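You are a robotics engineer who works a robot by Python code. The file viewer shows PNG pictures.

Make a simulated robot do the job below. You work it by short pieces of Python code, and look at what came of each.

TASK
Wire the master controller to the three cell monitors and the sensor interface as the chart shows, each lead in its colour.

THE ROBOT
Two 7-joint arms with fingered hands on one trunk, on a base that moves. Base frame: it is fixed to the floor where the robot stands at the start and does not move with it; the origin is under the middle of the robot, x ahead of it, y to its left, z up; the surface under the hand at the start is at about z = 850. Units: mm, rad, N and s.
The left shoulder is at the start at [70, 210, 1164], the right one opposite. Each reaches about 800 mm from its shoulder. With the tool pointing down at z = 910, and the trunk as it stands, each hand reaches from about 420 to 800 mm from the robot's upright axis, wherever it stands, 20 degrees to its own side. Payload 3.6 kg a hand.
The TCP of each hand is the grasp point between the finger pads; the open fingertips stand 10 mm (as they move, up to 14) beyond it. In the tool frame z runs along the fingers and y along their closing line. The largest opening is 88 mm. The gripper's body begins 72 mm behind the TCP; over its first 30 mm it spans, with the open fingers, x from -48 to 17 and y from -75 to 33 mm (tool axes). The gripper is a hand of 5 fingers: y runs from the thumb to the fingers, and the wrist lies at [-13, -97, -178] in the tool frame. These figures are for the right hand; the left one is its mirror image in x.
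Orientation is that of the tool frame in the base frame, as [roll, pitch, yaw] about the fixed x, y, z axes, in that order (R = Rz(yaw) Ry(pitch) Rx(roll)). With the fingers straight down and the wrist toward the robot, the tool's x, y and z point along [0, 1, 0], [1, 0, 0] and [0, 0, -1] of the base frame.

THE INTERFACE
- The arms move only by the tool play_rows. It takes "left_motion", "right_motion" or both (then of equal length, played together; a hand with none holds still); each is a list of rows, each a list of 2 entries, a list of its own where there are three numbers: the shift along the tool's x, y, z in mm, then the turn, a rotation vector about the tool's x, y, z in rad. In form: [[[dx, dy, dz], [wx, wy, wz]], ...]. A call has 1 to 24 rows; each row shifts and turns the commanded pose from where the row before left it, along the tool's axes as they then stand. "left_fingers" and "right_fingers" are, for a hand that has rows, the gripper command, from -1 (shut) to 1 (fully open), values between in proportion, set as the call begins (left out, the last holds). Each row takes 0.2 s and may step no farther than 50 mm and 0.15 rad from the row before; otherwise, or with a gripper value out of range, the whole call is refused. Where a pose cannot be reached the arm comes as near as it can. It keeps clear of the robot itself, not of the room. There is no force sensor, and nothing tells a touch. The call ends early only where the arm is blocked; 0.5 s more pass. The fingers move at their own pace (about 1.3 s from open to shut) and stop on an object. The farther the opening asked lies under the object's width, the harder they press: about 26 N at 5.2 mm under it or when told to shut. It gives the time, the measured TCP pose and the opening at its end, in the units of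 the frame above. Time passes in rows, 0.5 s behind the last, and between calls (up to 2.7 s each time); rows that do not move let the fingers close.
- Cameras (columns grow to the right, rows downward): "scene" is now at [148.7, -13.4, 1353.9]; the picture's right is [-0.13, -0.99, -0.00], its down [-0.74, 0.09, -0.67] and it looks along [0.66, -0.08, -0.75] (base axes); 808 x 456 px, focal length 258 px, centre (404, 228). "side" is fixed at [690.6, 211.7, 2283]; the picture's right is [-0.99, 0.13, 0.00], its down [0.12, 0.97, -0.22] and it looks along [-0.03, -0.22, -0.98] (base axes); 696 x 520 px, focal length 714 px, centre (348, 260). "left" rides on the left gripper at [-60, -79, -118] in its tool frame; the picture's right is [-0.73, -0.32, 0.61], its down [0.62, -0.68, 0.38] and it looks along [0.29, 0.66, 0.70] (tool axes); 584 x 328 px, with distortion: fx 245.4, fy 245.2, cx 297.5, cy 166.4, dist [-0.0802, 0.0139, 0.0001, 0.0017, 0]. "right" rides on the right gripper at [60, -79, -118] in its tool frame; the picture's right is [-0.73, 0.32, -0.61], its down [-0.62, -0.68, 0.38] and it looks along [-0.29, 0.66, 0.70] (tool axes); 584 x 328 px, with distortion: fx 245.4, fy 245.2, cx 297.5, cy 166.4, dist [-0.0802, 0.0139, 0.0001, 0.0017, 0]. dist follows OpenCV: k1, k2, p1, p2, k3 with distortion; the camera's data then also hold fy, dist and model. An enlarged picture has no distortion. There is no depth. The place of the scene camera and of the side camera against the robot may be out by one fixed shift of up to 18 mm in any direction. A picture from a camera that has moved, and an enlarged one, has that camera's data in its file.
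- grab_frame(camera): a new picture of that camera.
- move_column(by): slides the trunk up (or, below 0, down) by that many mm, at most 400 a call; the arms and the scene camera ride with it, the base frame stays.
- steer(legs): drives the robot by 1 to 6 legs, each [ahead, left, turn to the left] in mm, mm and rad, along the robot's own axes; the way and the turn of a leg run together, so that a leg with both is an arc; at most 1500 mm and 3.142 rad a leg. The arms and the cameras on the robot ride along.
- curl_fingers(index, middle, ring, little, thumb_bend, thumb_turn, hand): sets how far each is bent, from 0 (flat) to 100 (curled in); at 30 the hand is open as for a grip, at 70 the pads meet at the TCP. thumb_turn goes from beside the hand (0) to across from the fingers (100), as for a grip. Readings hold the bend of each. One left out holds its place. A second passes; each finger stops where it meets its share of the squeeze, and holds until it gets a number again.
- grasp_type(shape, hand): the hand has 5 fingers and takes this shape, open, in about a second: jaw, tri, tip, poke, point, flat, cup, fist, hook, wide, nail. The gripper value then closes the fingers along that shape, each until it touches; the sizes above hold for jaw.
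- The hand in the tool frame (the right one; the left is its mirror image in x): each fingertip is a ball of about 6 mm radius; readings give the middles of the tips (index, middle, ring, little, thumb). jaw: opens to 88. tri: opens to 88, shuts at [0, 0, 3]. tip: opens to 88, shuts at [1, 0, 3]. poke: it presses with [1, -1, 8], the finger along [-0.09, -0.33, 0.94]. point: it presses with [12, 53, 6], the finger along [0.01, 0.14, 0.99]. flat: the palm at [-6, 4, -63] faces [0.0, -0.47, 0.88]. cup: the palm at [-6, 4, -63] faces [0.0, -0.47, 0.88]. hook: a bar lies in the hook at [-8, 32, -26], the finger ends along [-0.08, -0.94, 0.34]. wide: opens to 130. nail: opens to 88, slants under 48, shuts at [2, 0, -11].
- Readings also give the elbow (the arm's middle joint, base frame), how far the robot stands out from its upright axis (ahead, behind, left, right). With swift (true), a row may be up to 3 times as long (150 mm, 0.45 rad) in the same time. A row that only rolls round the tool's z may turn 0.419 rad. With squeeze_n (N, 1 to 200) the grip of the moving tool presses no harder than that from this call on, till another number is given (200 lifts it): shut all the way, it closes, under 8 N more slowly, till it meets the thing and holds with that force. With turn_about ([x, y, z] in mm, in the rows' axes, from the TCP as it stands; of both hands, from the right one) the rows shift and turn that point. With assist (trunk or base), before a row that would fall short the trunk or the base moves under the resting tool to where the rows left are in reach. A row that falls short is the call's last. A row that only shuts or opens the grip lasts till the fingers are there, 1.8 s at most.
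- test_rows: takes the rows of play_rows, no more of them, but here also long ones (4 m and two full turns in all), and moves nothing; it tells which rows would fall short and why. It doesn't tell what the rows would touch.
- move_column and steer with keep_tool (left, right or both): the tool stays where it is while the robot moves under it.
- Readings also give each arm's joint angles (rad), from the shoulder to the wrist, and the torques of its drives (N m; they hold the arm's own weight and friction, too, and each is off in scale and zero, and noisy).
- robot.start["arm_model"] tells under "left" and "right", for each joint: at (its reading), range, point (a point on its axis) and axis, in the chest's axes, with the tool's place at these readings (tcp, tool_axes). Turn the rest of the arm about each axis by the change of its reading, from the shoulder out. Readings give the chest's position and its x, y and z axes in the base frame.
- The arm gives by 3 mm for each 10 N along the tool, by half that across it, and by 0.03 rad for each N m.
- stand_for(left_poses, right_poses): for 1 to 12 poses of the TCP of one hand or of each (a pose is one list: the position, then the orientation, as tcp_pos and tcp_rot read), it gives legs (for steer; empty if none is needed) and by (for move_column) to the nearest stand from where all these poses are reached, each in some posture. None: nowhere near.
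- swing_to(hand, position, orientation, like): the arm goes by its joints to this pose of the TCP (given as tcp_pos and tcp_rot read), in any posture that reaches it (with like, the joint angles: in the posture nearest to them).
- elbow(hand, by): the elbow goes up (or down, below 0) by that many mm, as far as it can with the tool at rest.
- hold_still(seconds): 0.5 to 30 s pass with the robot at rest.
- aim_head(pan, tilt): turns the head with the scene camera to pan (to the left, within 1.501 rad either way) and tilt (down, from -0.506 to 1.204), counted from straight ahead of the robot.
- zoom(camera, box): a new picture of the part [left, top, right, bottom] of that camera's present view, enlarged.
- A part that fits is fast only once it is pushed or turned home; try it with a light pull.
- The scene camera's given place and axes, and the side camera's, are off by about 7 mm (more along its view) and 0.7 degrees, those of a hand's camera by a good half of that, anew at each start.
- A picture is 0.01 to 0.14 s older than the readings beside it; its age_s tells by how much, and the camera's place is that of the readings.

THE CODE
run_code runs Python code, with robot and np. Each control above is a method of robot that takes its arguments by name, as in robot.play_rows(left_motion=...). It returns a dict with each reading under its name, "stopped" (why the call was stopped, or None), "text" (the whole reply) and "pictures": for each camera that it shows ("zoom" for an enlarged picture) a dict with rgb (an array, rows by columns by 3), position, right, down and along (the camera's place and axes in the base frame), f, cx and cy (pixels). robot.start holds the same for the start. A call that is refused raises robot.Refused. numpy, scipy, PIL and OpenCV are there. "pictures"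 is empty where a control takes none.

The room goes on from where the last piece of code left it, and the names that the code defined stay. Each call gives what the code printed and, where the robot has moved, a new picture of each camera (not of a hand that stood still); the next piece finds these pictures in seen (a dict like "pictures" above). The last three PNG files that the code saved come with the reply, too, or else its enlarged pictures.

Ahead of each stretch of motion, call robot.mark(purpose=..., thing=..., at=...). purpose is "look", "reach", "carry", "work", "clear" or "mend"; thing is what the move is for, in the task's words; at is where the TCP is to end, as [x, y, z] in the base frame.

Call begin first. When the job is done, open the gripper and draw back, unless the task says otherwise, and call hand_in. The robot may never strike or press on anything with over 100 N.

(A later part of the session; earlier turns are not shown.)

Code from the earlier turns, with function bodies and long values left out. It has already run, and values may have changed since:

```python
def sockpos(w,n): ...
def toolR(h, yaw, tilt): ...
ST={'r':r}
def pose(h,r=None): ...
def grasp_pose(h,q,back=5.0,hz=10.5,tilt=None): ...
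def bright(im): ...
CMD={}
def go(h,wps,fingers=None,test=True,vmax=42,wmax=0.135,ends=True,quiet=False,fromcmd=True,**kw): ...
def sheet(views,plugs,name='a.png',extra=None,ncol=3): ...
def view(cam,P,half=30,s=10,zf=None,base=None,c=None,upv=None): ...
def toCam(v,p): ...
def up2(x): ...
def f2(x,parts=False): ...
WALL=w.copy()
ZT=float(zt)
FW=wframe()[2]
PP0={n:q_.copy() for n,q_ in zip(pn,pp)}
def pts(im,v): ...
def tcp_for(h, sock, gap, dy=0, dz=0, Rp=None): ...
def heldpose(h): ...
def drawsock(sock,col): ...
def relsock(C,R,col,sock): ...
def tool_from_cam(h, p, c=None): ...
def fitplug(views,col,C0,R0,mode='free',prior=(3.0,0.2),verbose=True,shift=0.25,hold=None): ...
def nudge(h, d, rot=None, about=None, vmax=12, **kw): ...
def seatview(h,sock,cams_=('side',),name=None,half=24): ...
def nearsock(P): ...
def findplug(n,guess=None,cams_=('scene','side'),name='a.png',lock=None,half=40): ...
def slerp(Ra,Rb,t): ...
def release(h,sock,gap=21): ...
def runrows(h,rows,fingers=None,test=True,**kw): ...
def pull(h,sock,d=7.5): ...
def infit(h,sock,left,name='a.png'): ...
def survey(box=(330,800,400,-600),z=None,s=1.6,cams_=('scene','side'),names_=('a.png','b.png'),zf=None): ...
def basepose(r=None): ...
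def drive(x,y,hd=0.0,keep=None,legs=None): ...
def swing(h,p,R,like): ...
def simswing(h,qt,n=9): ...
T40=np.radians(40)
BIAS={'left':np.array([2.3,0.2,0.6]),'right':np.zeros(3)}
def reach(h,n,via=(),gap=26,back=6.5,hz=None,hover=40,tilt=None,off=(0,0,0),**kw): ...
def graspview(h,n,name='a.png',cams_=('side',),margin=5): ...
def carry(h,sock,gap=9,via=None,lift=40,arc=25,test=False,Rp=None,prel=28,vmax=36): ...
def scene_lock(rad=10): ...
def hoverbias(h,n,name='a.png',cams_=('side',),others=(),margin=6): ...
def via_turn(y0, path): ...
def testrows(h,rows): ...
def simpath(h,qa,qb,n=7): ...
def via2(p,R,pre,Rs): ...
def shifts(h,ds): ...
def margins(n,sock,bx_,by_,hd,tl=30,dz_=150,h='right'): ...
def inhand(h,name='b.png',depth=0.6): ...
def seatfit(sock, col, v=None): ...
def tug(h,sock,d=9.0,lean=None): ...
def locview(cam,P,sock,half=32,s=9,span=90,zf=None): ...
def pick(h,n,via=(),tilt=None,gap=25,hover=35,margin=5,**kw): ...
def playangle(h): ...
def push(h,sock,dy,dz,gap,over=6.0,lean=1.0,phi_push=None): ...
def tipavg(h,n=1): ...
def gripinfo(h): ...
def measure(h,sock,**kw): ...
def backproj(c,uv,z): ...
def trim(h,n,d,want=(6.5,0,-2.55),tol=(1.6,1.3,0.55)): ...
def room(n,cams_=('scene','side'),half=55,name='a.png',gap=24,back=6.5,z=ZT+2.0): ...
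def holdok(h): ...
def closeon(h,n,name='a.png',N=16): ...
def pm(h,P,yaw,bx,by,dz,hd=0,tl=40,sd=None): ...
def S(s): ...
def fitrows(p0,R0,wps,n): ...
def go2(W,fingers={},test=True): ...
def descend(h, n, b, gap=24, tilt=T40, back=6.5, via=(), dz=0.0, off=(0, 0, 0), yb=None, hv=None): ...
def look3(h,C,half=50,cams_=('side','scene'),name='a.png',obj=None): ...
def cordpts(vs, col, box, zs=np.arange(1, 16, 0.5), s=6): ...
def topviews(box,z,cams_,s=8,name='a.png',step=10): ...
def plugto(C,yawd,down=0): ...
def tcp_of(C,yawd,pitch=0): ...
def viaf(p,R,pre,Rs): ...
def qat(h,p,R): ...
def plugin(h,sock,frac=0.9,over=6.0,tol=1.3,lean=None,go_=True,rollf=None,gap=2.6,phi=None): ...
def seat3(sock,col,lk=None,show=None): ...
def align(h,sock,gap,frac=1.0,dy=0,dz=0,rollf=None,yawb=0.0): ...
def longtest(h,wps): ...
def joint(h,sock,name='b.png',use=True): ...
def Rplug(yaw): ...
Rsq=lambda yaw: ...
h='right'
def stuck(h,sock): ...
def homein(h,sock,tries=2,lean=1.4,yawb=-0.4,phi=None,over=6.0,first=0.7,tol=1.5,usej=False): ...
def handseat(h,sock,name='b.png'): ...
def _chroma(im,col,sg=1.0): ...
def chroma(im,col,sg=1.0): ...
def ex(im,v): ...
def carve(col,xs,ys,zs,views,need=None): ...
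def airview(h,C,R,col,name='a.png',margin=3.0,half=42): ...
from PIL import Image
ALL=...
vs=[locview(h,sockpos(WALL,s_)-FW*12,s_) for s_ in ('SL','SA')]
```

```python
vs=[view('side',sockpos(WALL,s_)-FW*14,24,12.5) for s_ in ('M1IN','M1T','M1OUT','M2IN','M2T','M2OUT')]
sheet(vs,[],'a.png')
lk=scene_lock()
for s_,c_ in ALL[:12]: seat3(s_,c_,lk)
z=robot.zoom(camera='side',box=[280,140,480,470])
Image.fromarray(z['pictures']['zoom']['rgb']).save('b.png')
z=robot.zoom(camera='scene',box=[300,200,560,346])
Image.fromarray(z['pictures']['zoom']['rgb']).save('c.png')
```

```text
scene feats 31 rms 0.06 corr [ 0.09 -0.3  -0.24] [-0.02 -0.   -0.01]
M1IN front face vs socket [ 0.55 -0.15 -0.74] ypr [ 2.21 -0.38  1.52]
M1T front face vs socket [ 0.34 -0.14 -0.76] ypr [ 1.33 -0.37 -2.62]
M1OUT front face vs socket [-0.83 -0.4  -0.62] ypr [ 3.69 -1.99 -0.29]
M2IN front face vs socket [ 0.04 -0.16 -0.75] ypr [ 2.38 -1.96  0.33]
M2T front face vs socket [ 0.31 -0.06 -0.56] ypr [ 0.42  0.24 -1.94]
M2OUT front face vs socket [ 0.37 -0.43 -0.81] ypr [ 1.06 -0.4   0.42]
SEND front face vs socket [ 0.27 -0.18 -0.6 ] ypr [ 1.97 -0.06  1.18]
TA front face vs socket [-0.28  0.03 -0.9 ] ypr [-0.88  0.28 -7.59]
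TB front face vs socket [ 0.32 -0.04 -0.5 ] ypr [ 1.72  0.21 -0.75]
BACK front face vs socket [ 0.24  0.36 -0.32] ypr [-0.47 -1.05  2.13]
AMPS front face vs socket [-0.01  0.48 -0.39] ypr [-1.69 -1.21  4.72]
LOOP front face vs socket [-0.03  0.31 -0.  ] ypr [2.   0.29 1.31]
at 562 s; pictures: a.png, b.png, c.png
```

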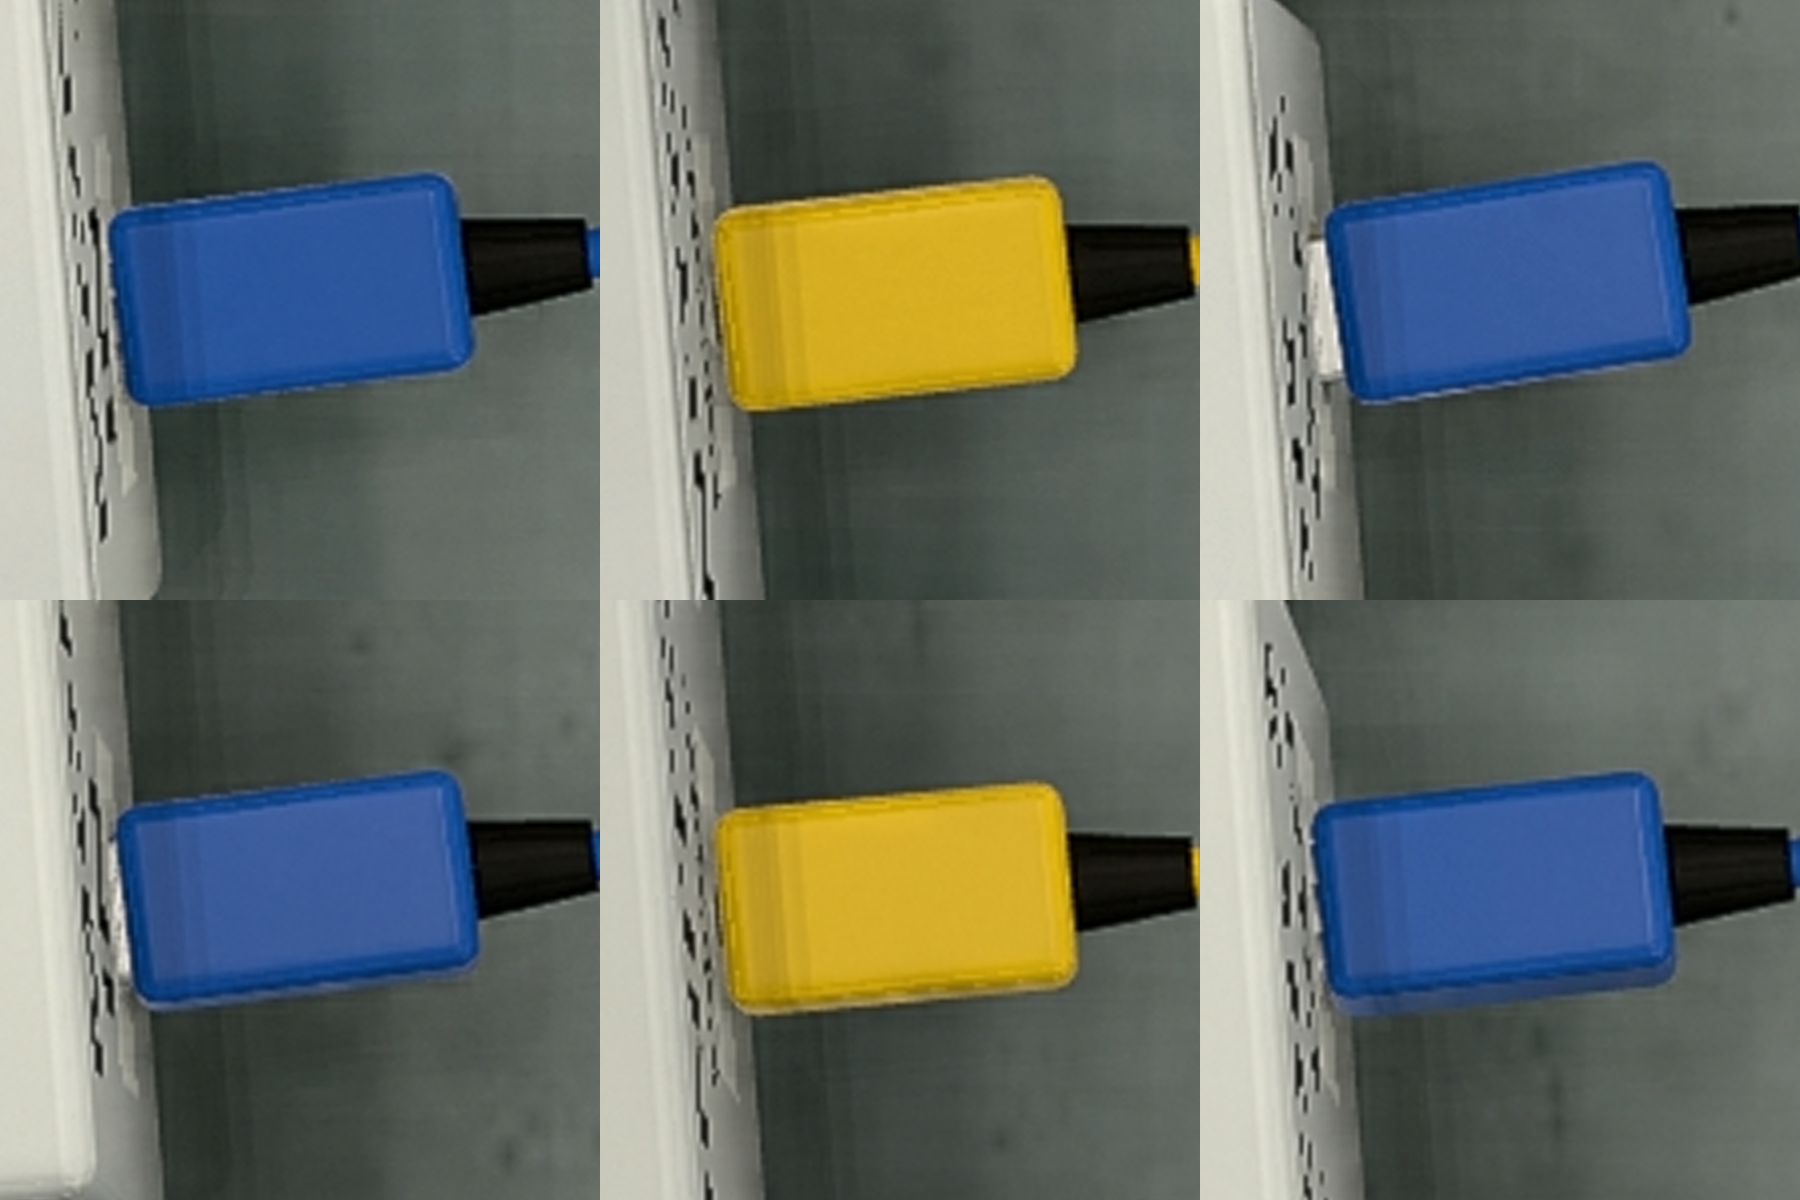

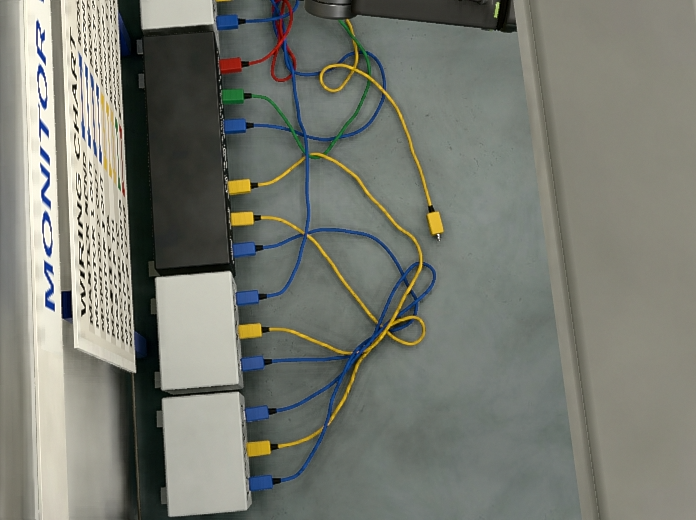

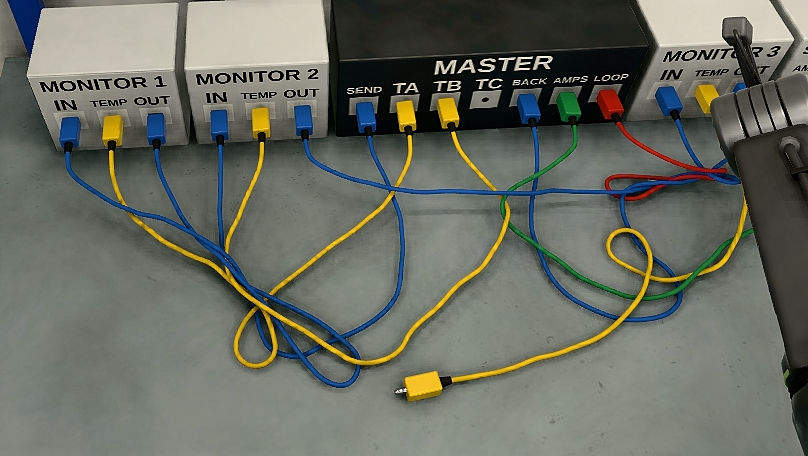

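```python
Pm=np.array([595,105,ZT+6])
vs=[view('side',Pm,70,450/70),view('scene',Pm,70,450/70)]
Image.fromarray(np.hstack([bright(v['rgb']) for v in vs])).save('a.png')
Pm=np.array([600,110,ZT+6])
vs=[view('side',Pm,35,450/35),view('scene',Pm,35,450/35)]
Image.fromarray(np.hstack([bright(v['rgb']) for v in vs])).save('b.png')
print(pose('left')); print({k:v for k,v in PP0.items()})
```

```text
(array([ 572.8,  416.2, 1001. ]), array([[-0.64,  0.55,  0.54],
       [ 0.43,  0.83, -0.35],
       [-0.64,  0.  , -0.77]]))
{'Y1a': array([675.71,  35.17,  -1.66]), 'Y1b': array([632.5 ,  40.72,  -1.73]), 'B1a': array([610.34, 225.57,   0.94]), 'B1b': array([592.5 , 272.3 ,   0.79]), 'Y2a': array([590.57,  66.26,  -0.76]), 'Y2b': array([560.63,  25.69,  -0.79]), 'Ga': array([508.42, -48.85,  -1.11]), 'Gb': array([434.7 , -61.66,  -1.07]), 'Y3a': array([507.49,  67.93,   1.92]), 'Y3b': array([496.75, -26.55,   1.67]), 'B2a': array([711.6 , -52.5 ,   0.86]), 'B2b': array([688.91,  -5.3 ,   0.23]), 'B3a': array([ 607.28, -289.6 ,    1.12]), 'B3b': array([ 567.63, -272.41,    1.17]), 'B4a': array([ 416.17, -331.88,    2.9 ]), 'B4b': array([ 412.03, -371.39,    2.75]), 'Ra': array([ 441.06, -434.75,    3.2 ]), 'Rb': array([ 426.85, -449.02,    3.55])}
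at 562 s; pictures: a.png, b.png
```

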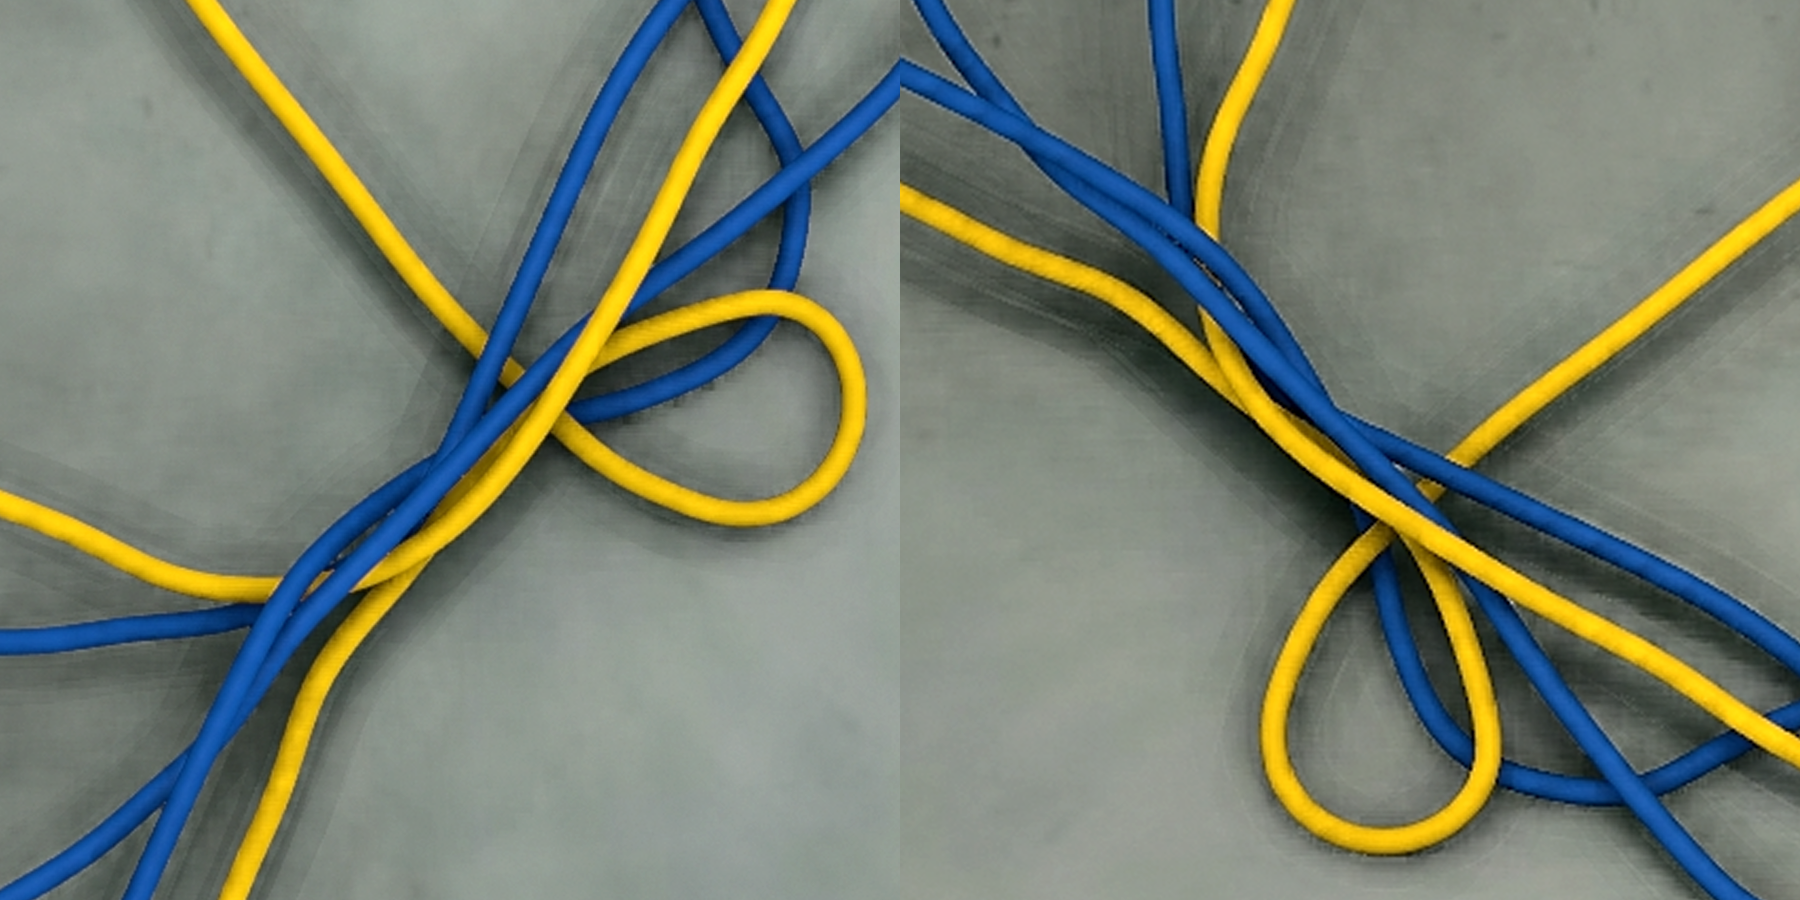

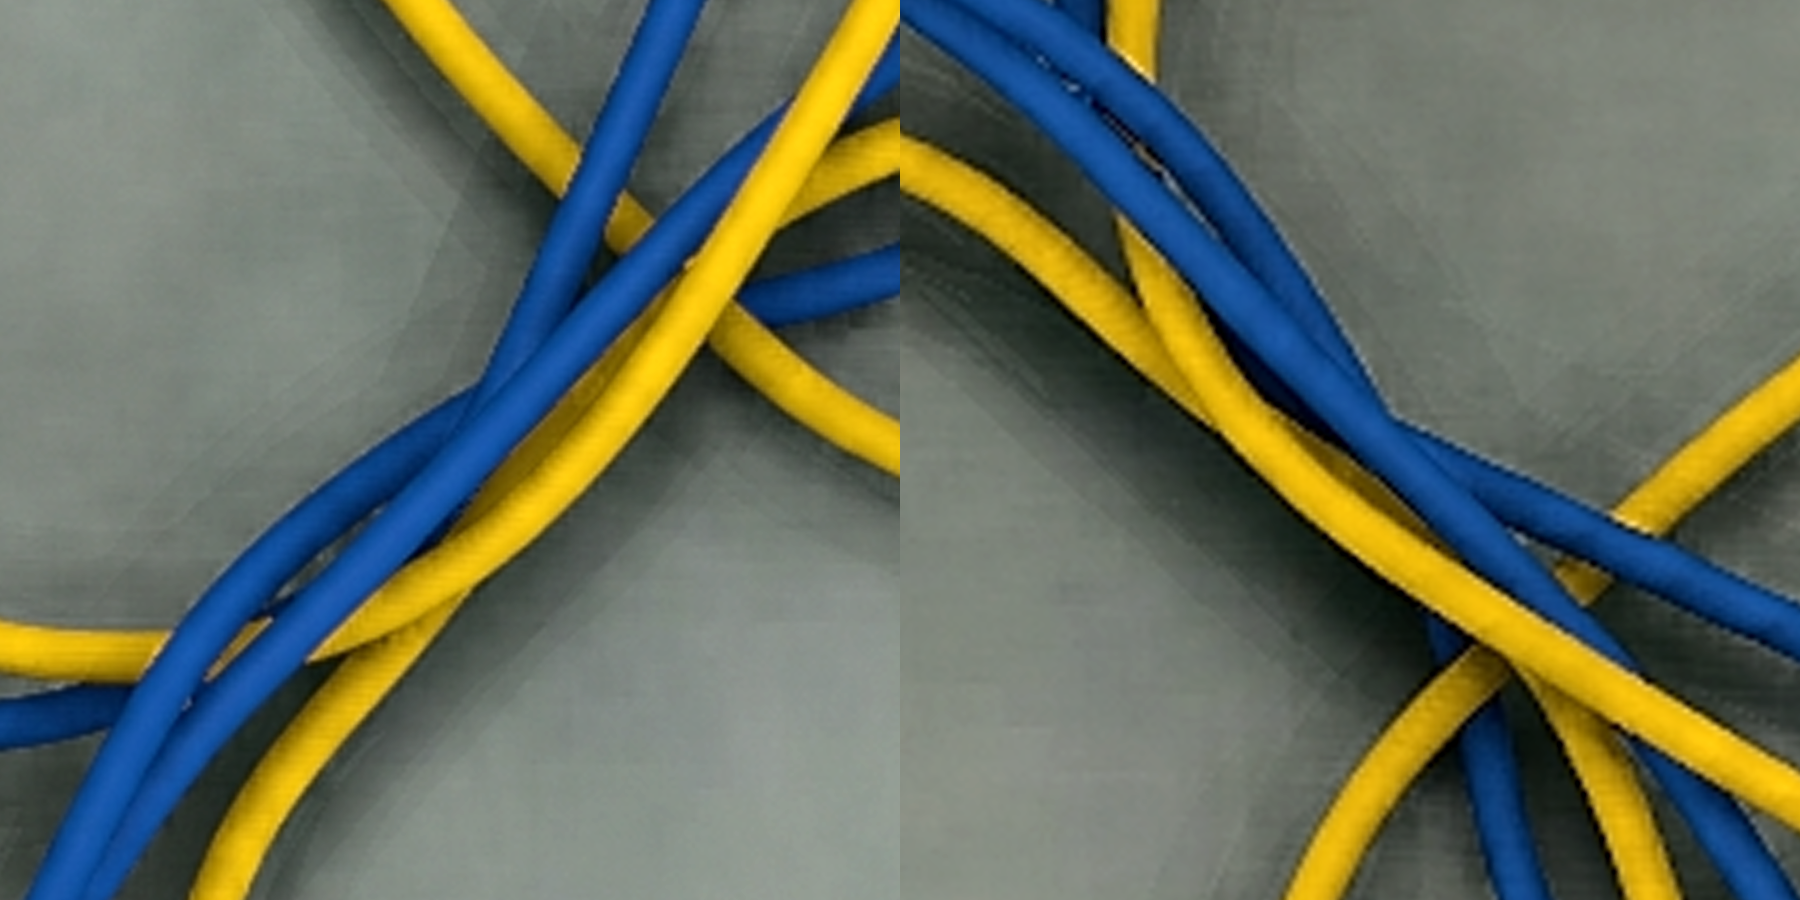

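```python
q=findplug('Y3b',lock=lk)
Pg,_=grasp_pose(h,q,6.5,9.0,T40)
def sp(s): return sockpos(WALL,s)-FW*21+[0,0,1.4]
for bx,by,hd in [(106,85,0),(106,160,0),(106,220,0),(106,260,0),(106,300,0),(106,360,0),(106,420,0),(106,480,0),(106,540,0)]:
    print(bx,by,'pick',pm('right',Pg,np.degrees(q[2])+2,bx,by,150,hd)[0],'R:',{s:pm('right',sp(s),-1,bx,by,150,hd)[0] for s in('TC','TA','M2IN','M1OUT')})
for bx,by,hd in [(106,85,0),(106,0,0),(106,-100,0),(106,-200,0),(106,-270,0)]:
    print(bx,by,'L:',{s:pm('left',sp(s),-4,bx,by,150,hd)[0] for s in('TC','TA','M2IN','M1OUT')})
```

```text
fit [('scene', 303, 0.04), ('side', 295, 0.04)] shifts [-0.03 -0.12  0.1  -0.03]
Y3b [496.73 -26.63 857.38] yaw 95.5 | free fit [496.75 -26.67 857.12] [95.49 -0.58  0.2 ]
106 85 pick 0.68 R: {'TC': 0.24, 'TA': 0.14, 'M2IN': -1.0, 'M1OUT': -1.0}
106 160 pick 0.75 R: {'TC': 0.33, 'TA': 0.23, 'M2IN': -1.0, 'M1OUT': -1.0}
106 220 pick 0.84 R: {'TC': 0.4, 'TA': 0.31, 'M2IN': 0.09, 'M1OUT': -1.0}
106 260 pick 0.93 R: {'TC': 0.46, 'TA': 0.35, 'M2IN': 0.14, 'M1OUT': 0.06}
106 300 pick 0.97 R: {'TC': 0.52, 'TA': 0.41, 'M2IN': 0.19, 'M1OUT': 0.11}
106 360 pick 0.75 R: {'TC': 0.63, 'TA': 0.49, 'M2IN': 0.26, 'M1OUT': 0.19}
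106 420 pick 0.5 R: {'TC': 0.75, 'TA': 0.59, 'M2IN': 0.33, 'M1OUT': 0.26}
106 480 pick 0.12 R: {'TC': -1.0, 'TA': 0.71, 'M2IN': 0.41, 'M1OUT': 0.33}
106 540 pick -1.0 R: {'TC': -1.0, 'TA': 0.45, 'M2IN': 0.49, 'M1OUT': 0.41}
106 85 L: {'TC': -1.0, 'TA': -1.0, 'M2IN': 0.05, 'M1OUT': 0.13}
106 0 L: {'TC': -1.0, 'TA': -1.0, 'M2IN': 0.16, 'M1OUT': 0.24}
106 -100 L: {'TC': -1.0, 'TA': 0.06, 'M2IN': 0.29, 'M1OUT': 0.36}
106 -200 L: {'TC': 0.08, 'TA': 0.19, 'M2IN': 0.41, 'M1OUT': 0.49}
106 -270 L: {'TC': 0.17, 'TA': 0.27, 'M2IN': 0.5, 'M1OUT': 0.6}
at 562 s; pictures: a.png
```

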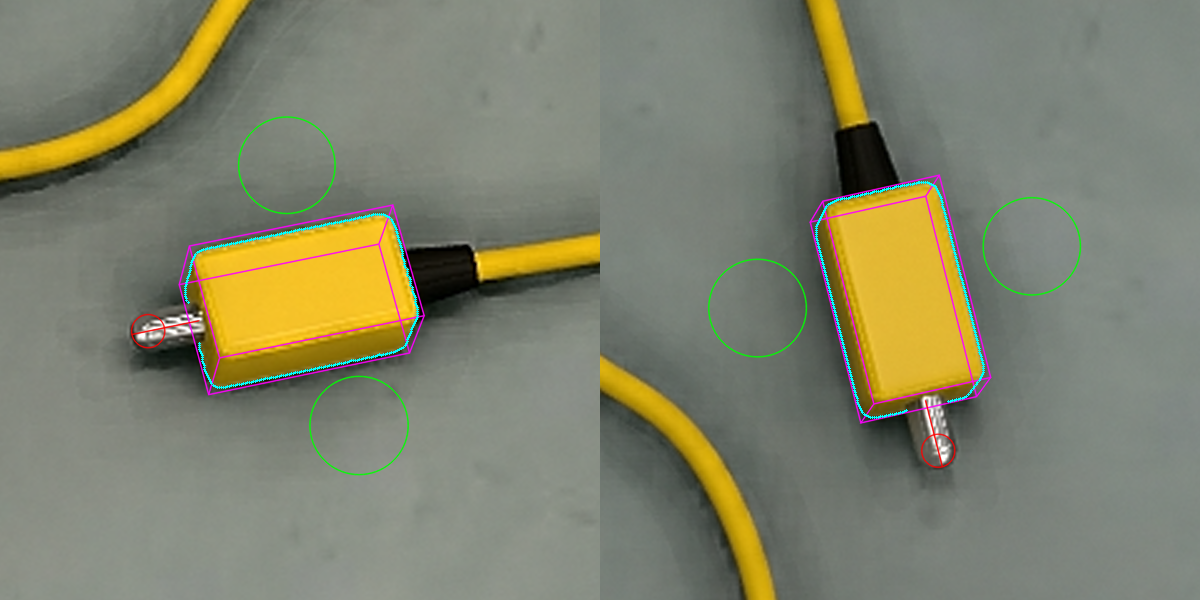

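```python
via=release(h,'M3OUT',gap=22)
Rg=toolR(h,q[2]+np.radians(2),T40); DY=285
hov=Pg+[0,-DY,72]
robot.mark(purpose='reach',thing='plug of the yellow lead',at=Pg.tolist())
p,R=CMD[h]
wps=via+[(np.array([620,-365,965.]),slerp(R,Rg,0.4)),(hov,Rg)]
print(longtest(h,wps))
r=go(h,wps,vmax=36)
seatfit('M3OUT','B'); seatfit('M3T','Y')
r=drive(106,84.7+DY)
b=hoverbias(h,'Y3b')
```

```text
released gap 19.5 [714.4, -393.9, 901.9]
['every row is in reach', 'right fingertips at the last pose, as now bent (base frame): [[514.0, -313.0, 928.0], [502.0, -355.0, 964.0], [502.0, -369.0, 959.0], [502.0, -379.0, 955.0], [483.0, -316.0, 929.0]]']
right pos [498.0, -317.6, 932.4] gap 21.7 q [-0.353, 0.974, 0.178, 1.482, 1.963, -0.97, -0.483] stopped None base [106.5, 84.6, 0.006] chest [105.0, 87.1, 1315.7]
  err [0.65 0.5  1.12] [-0.08 -0.35 -0.06] 17 rows
  seat M3OUT: out by -0.18 mm, side 1.58, skew -0.2 deg (324 pts)
  seat M3T: out by -0.13 mm, side 1.03, skew 0.3 deg (307 pts)
base [103.2 377.8] heading 0.22 stopped None
   left reading-cmd [ 2.47 -6.59 -1.  ]
   right reading-cmd [ 4.58 -4.9  -0.18]
  fit [('right', 160, 0.05)] shifts [-0.  0.]
  true TCP - cmd [ 5.6  -4.83  0.5 ]  dyaw -0.23394724835787883
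at 569 s; pictures: scene, right, left, side, a.png
```

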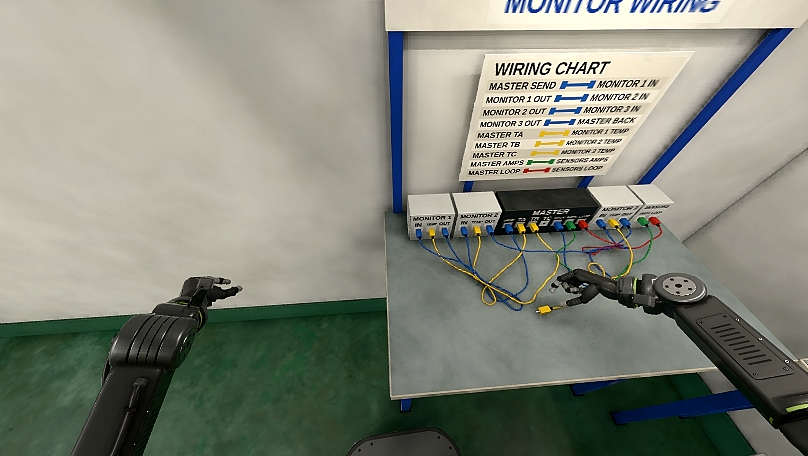

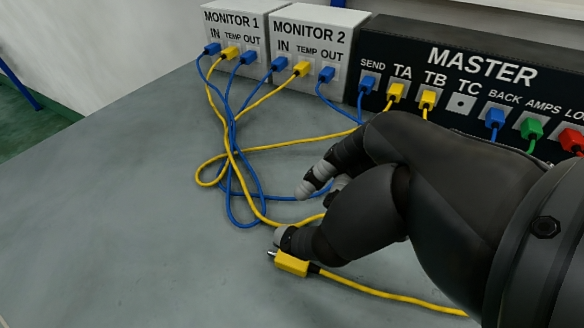

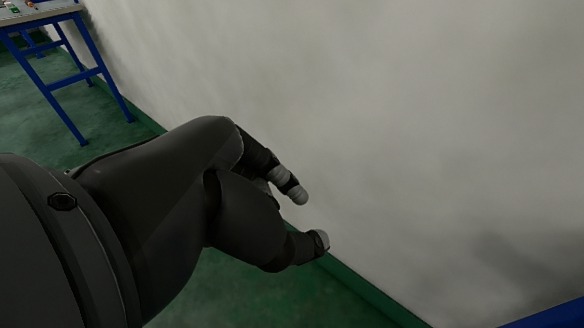

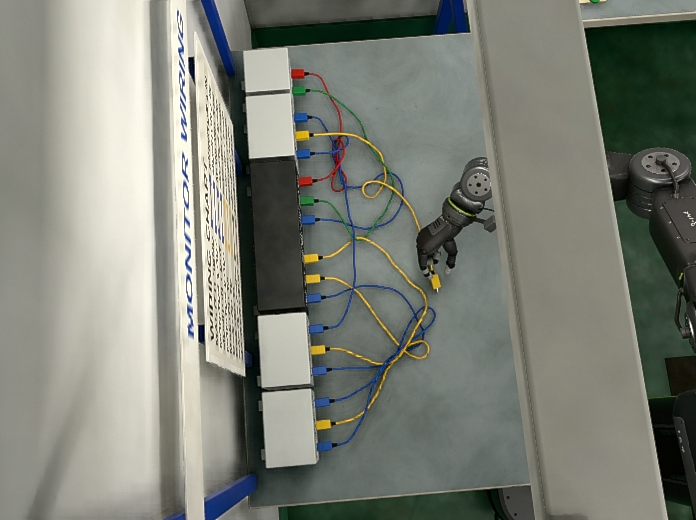

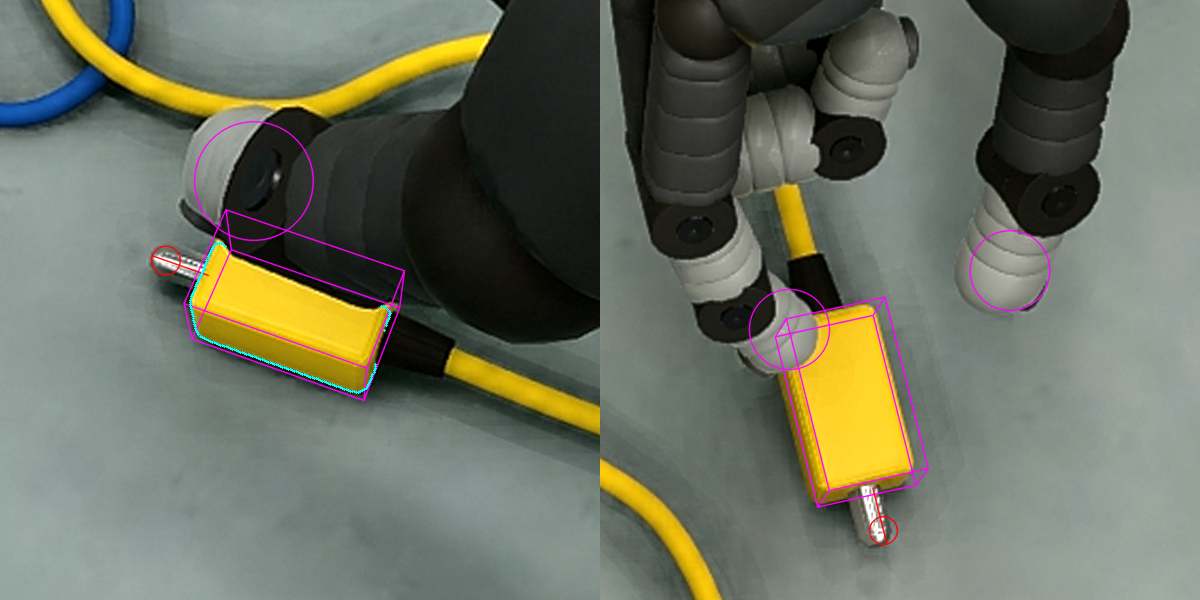

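```python
old=CMD[h][0].copy(); CMD['right']=pose('right'); CMD['left']=pose('left')
b2=b-(CMD[h][0]-old); print(b2)
b2=b2+np.array([0.4,0.4,0.3])
descend(h,'Y3b',b2,gap=None,back=6.0,dz=-1.0,yb=np.radians(1.5))
d=graspview(h,'Y3b')
```

```text
[1.01 0.07 0.68]
right pos [495.9, -34.5, 860.6] gap 21.9 q [-0.178, 0.836, 0.056, 1.215, 1.927, -1.021, -0.684] stopped None base [103.2, 377.8, 0.001] chest [104.9, 374.0, 1314.6]
  fit [('right', 197, 0.03)] shifts [-0. -0.]
  plug in tool [3.84 0.69 6.75] | plug minus TCP (plug axes) [ 7.31 -0.48 -2.67] | seen minus known [-0.76 -0.09  0.49] dyaw -0.0
at 571 s; pictures: scene, right, side, a.png
```

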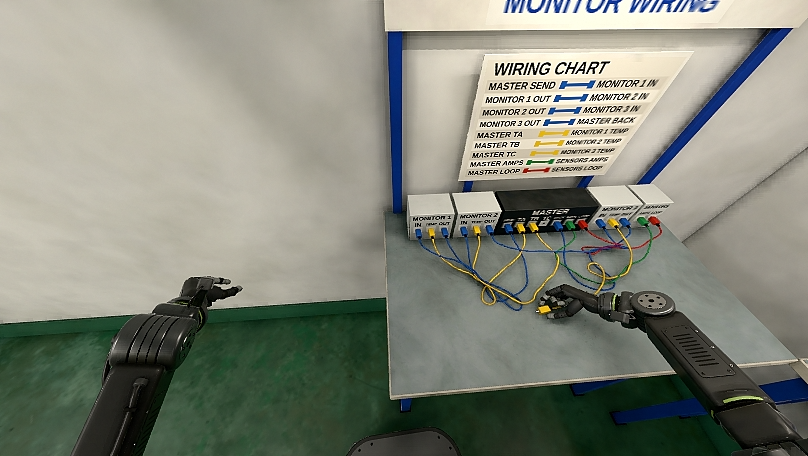

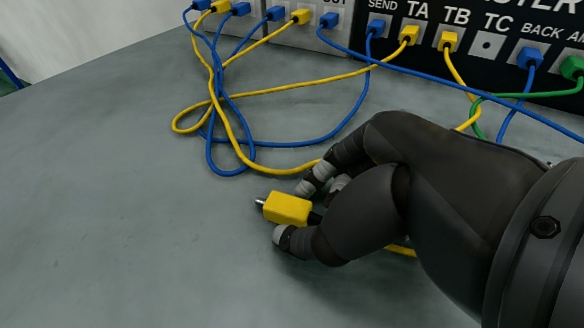

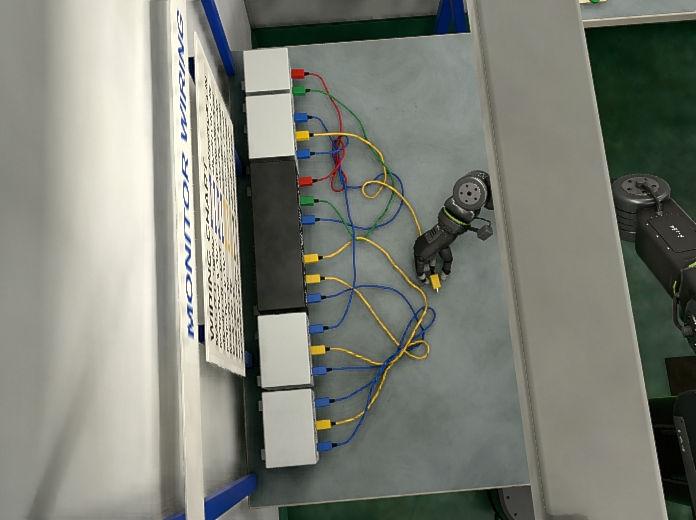

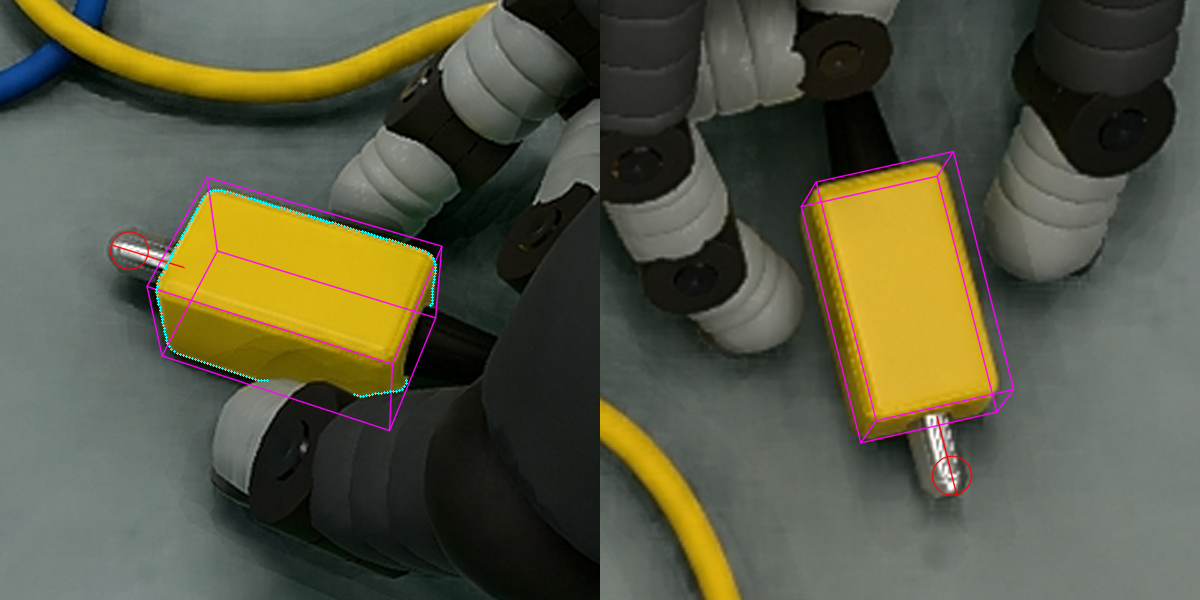

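```python
trim(h,'Y3b',d,want=(6.5,0,-1.6))
closeon(h,'Y3b',N=19)
holdok(h)
z=robot.zoom(camera='side',box=[280,90,480,300])
Image.fromarray(z['pictures']['zoom']['rgb']).save('b.png')
z=robot.zoom(camera='scene',box=[510,205,690,320])
Image.fromarray(z['pictures']['zoom']['rgb']).save('c.png')
```

```text
err [-0.19 -1.88  3.91] [ 0.26 -0.3   0.27] 1 rows
gap 9.9 tips [0.4, 11.6, 3.8] [1.4, -12.2, 3.0] pos [497.5, -32.7, 861.1] None
  fit [('right', 191, 0.04)] shifts [0. 0.]
  held [3.64 0.1  5.99] was [3.92 0.18 5.42] turned [ 0.59  0.47 -0.56]
  tips in plug axes: index [ -3.44 -11.65  -0.3 ] thumb [-4.13 12.16  0.64] play 2.2 gap 9.9
at 572 s; pictures: scene, right, side, a.png, b.png, c.png
```

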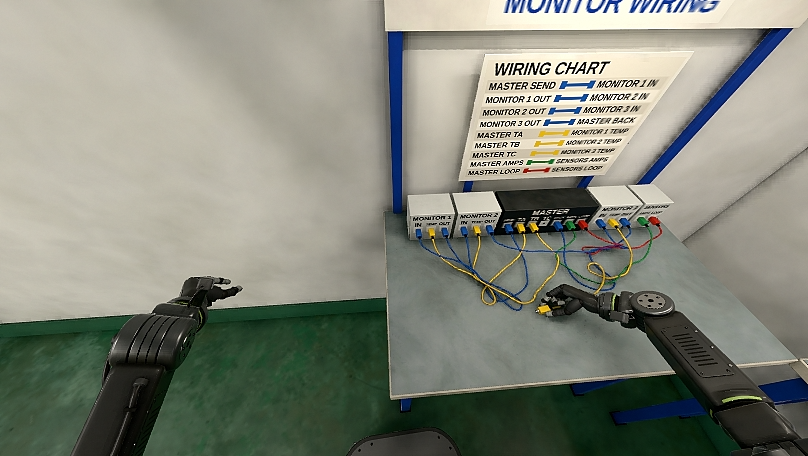

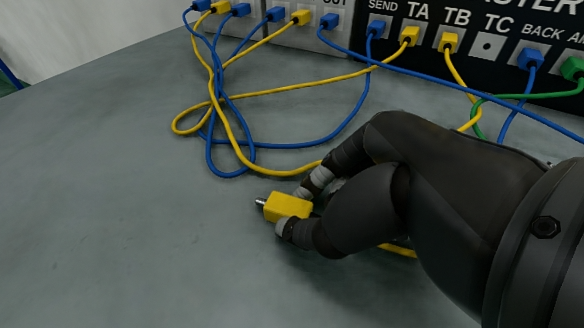

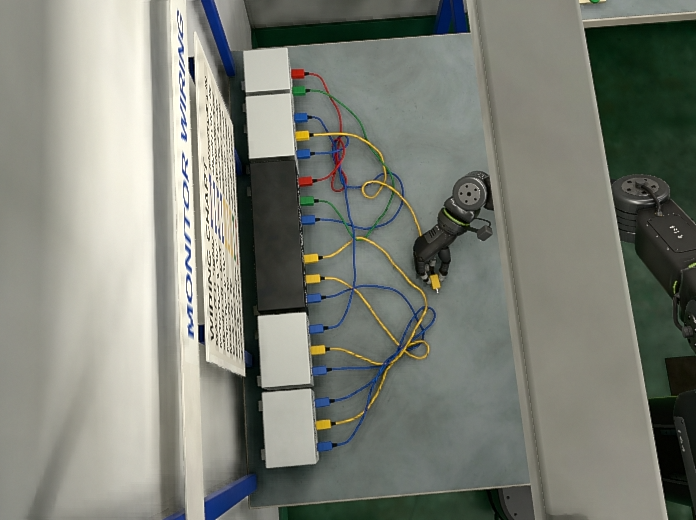

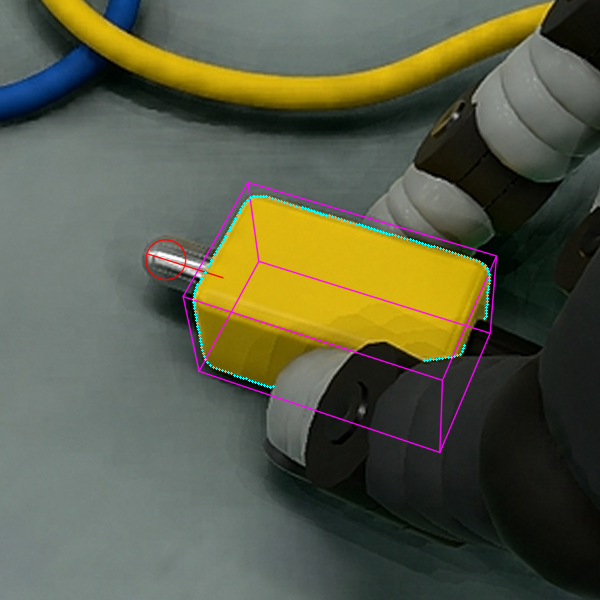

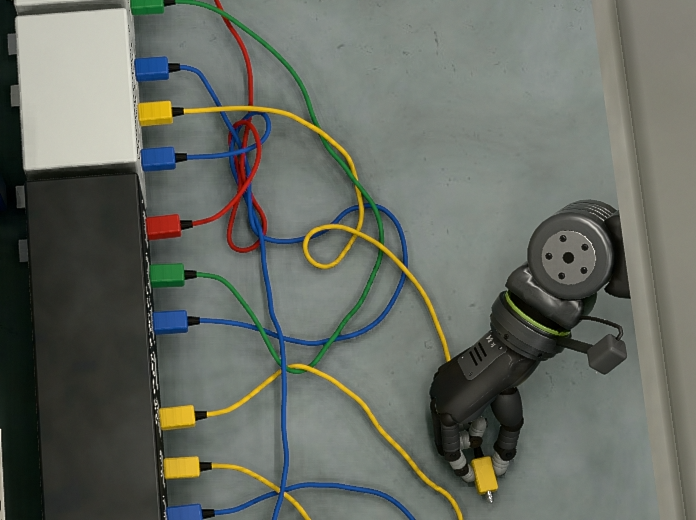

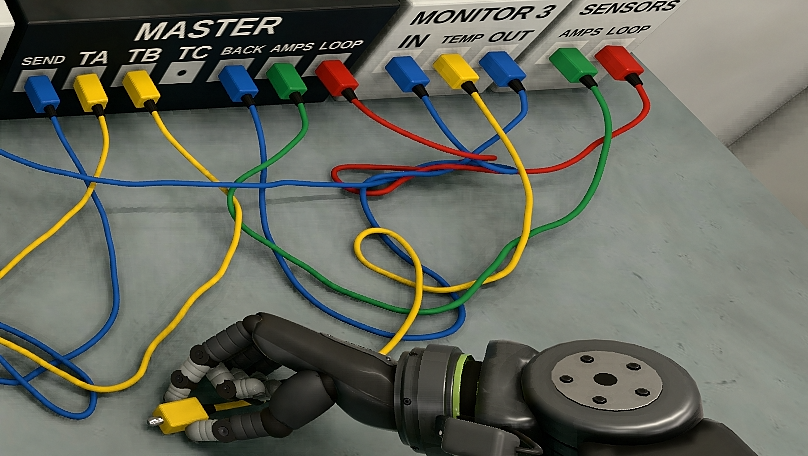

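```python
BIAS[h]=np.array([1.3,0.8,0.2])
def viaf(p,R,pre,Rs):
    return [(p+[0,6,38],R),(np.array([535,-18,932.]),slerp(R,Rs,0.25)),(np.array([600,-52,945.]),slerp(R,Rs,0.62)),(np.array([655,-108,935.]),slerp(R,Rs,0.9))]
r=carry(h,'TC',gap=8,via=viaf,prel=18,vmax=28)
print(ST['r']['right_fingertips'])
e,a=measure(h,'TC',prior=(1.2,0.14),margin=3.5,depth=0.5)
seatfit('BACK','B'); seatfit('TB','Y'); seatfit('M3T','Y')
```

```text
right pos [711.3, -134.7, 905.0] gap 8.9 q [0.387, 0.291, 0.265, 1.126, -0.421, -0.803, 1.703] stopped None base [103.2, 377.8, 0.001] chest [107.1, 373.1, 1314.8]
[[0.1, 10.6, 4.3], [-7.1, -1.8, -50.1], [-21.3, -3.0, -55.3], [-30.6, -4.9, -58.8], [-0.1, -12.5, 3.2]]
   right wall feats 9 8 rms 0.03 corr [-0.27  0.49  0.03] [-0.08 -0.05 -0.01]
  as held: [-8.8  -0.07  1.55] [ 0.07 -0.24  0.04]
  fit [('right', 188, 0.04)] shifts [-0. -0.]
  TIP vs socket [-9.32  2.09  1.26] ypr [ 5.36 -1.98 -2.79] | moved in hand [-0.96 -0.05  0.49] turned [-2.73 -1.87  5.25]
  tips in plug axes: index [ -3.94 -10.35  -0.28] thumb [-3.56 12.72  1.24] play -3.6 gap 8.9
  seat BACK: out by -0.24 mm, side 0.95, skew -0.6 deg (320 pts)
  seat TB: out by -0.31 mm, side -0.18, skew 1.8 deg (317 pts)
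  seat M3T: out by -0.11 mm, side 1.04, skew 0.3 deg (315 pts)
at 577 s; pictures: scene, right, side, a.png
```

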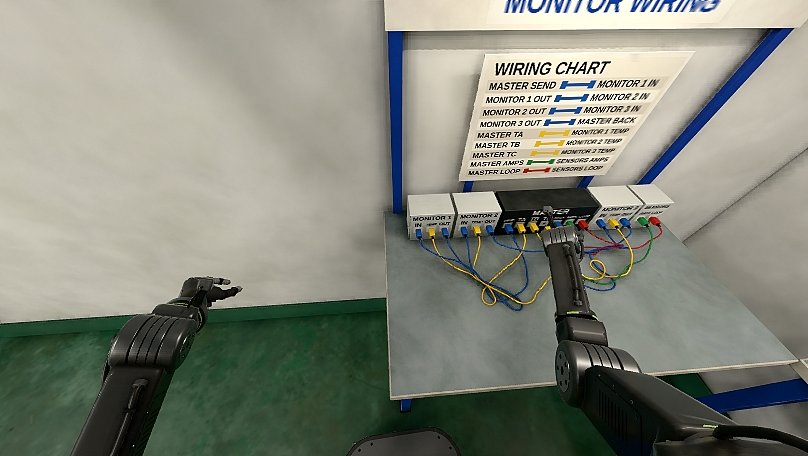

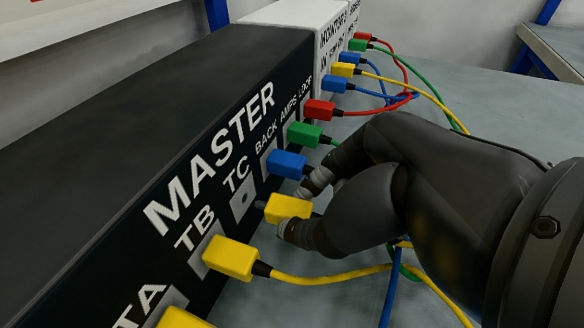

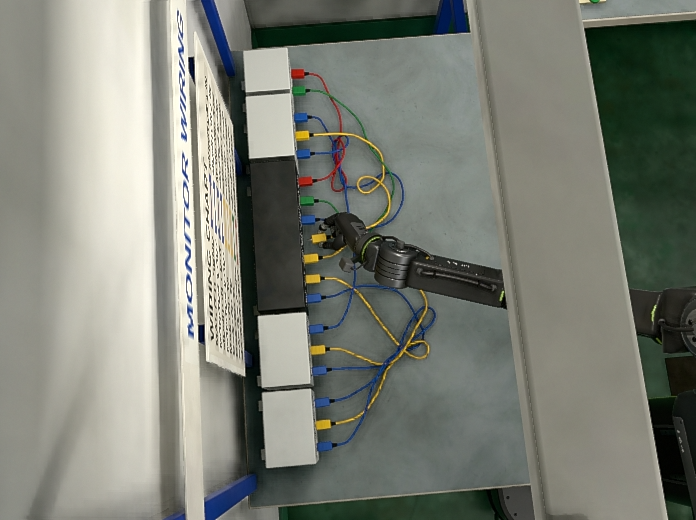

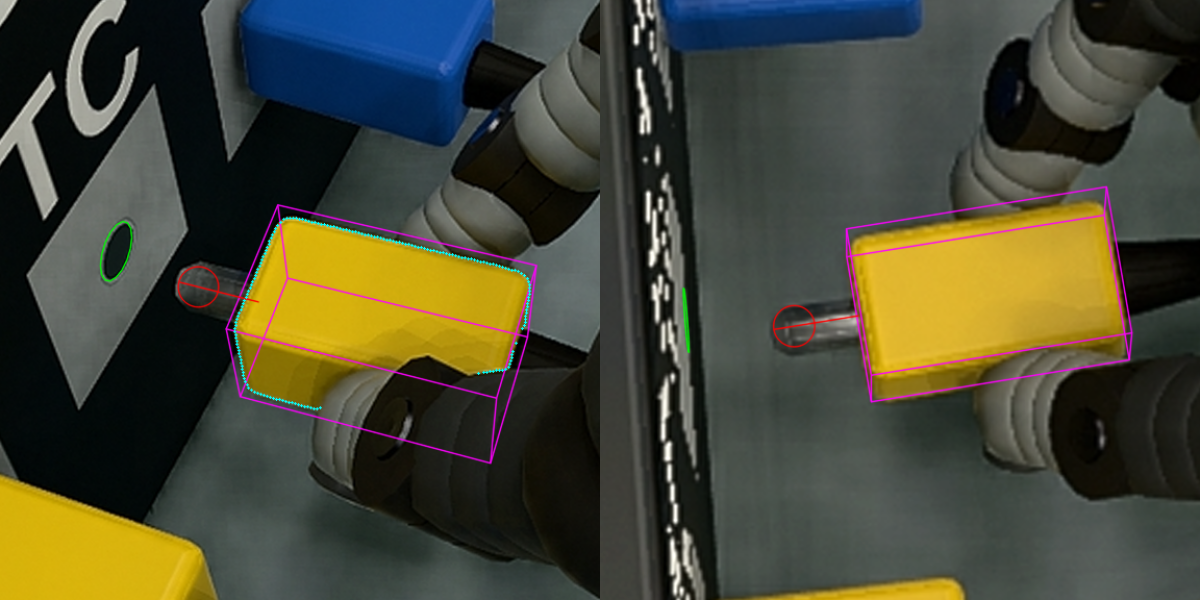

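```python
ok=homein(h,'TC',lean=1.8)
print(ok, ST['r']['right_fingertips'])
if ok: handseat(h,'TC')
seatfit('BACK','B'); seatfit('TB','Y')
```

```text
err [ 0.91 -0.22  1.01] [-0.02 -0.27  0.18] 2 rows
   right wall feats 7 7 rms 0.03 corr [-0.49  1.75 -0.48] [-0.02 -0.07 -0.06]
  as held: [-1.63  0.07  0.11] [ 1.43  0.02 -1.43]
  fit [('right', 191, 0.04)] shifts [0. 0.]
  TIP vs socket [-1.5  -0.46  0.44] ypr [ 0.77 -0.29  0.61] | moved in hand [ 0.23  0.26 -0.07] turned [ 2.04 -0.31 -0.66]
  tips in plug axes: index [ -3.94 -10.14  -0.09] thumb [-3.56 12.17  2.  ] play -1.8 gap 9.8
  tips [0.1, 10.6, 4.3] [1.0, -11.7, 2.3] q6 -0.864
  play -1.8 roll by 3.2
right pos [732.0, -135.8, 903.6] gap 8.6 q [0.552, 0.265, 0.271, 0.929, -0.534, -0.866, 1.81] stopped None base [103.1, 377.8, 0.001] chest [105.8, 374.6, 1315.4]
  give [-4.   -1.64  1.16] torques [15.87, 2.61, -2.38, 5.69, 0.4, 2.1, 0.29] tips [0.1, 10.6, 4.3] [-1.2, -10.3, 1.7]
  seat TC: out by -0.63 mm, side 0.35, skew 0.5 deg (249 pts)
True [[0.1, 10.6, 4.3], [-7.1, -1.8, -50.1], [-21.3, -3.0, -55.3], [-30.6, -4.9, -58.8], [-1.2, -10.3, 1.7]]
   right wall feats 6 6 rms 0.06 corr [-0.92  0.46  0.52] [-0.03 -0.07 -0.14]
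  fit [('right', 186, 0.05)] shifts [ 0. -0.]
  front face vs socket [ 0.32 -0.27 -0.33] ypr [ 0.52 -0.96  1.85]
  seat BACK: out by -0.23 mm, side 0.93, skew -0.5 deg (272 pts)
  seat TB: out by -0.32 mm, side -0.16, skew 1.8 deg (317 pts)
at 580 s; pictures: scene, right, side, c.png, a.png, b.png
```

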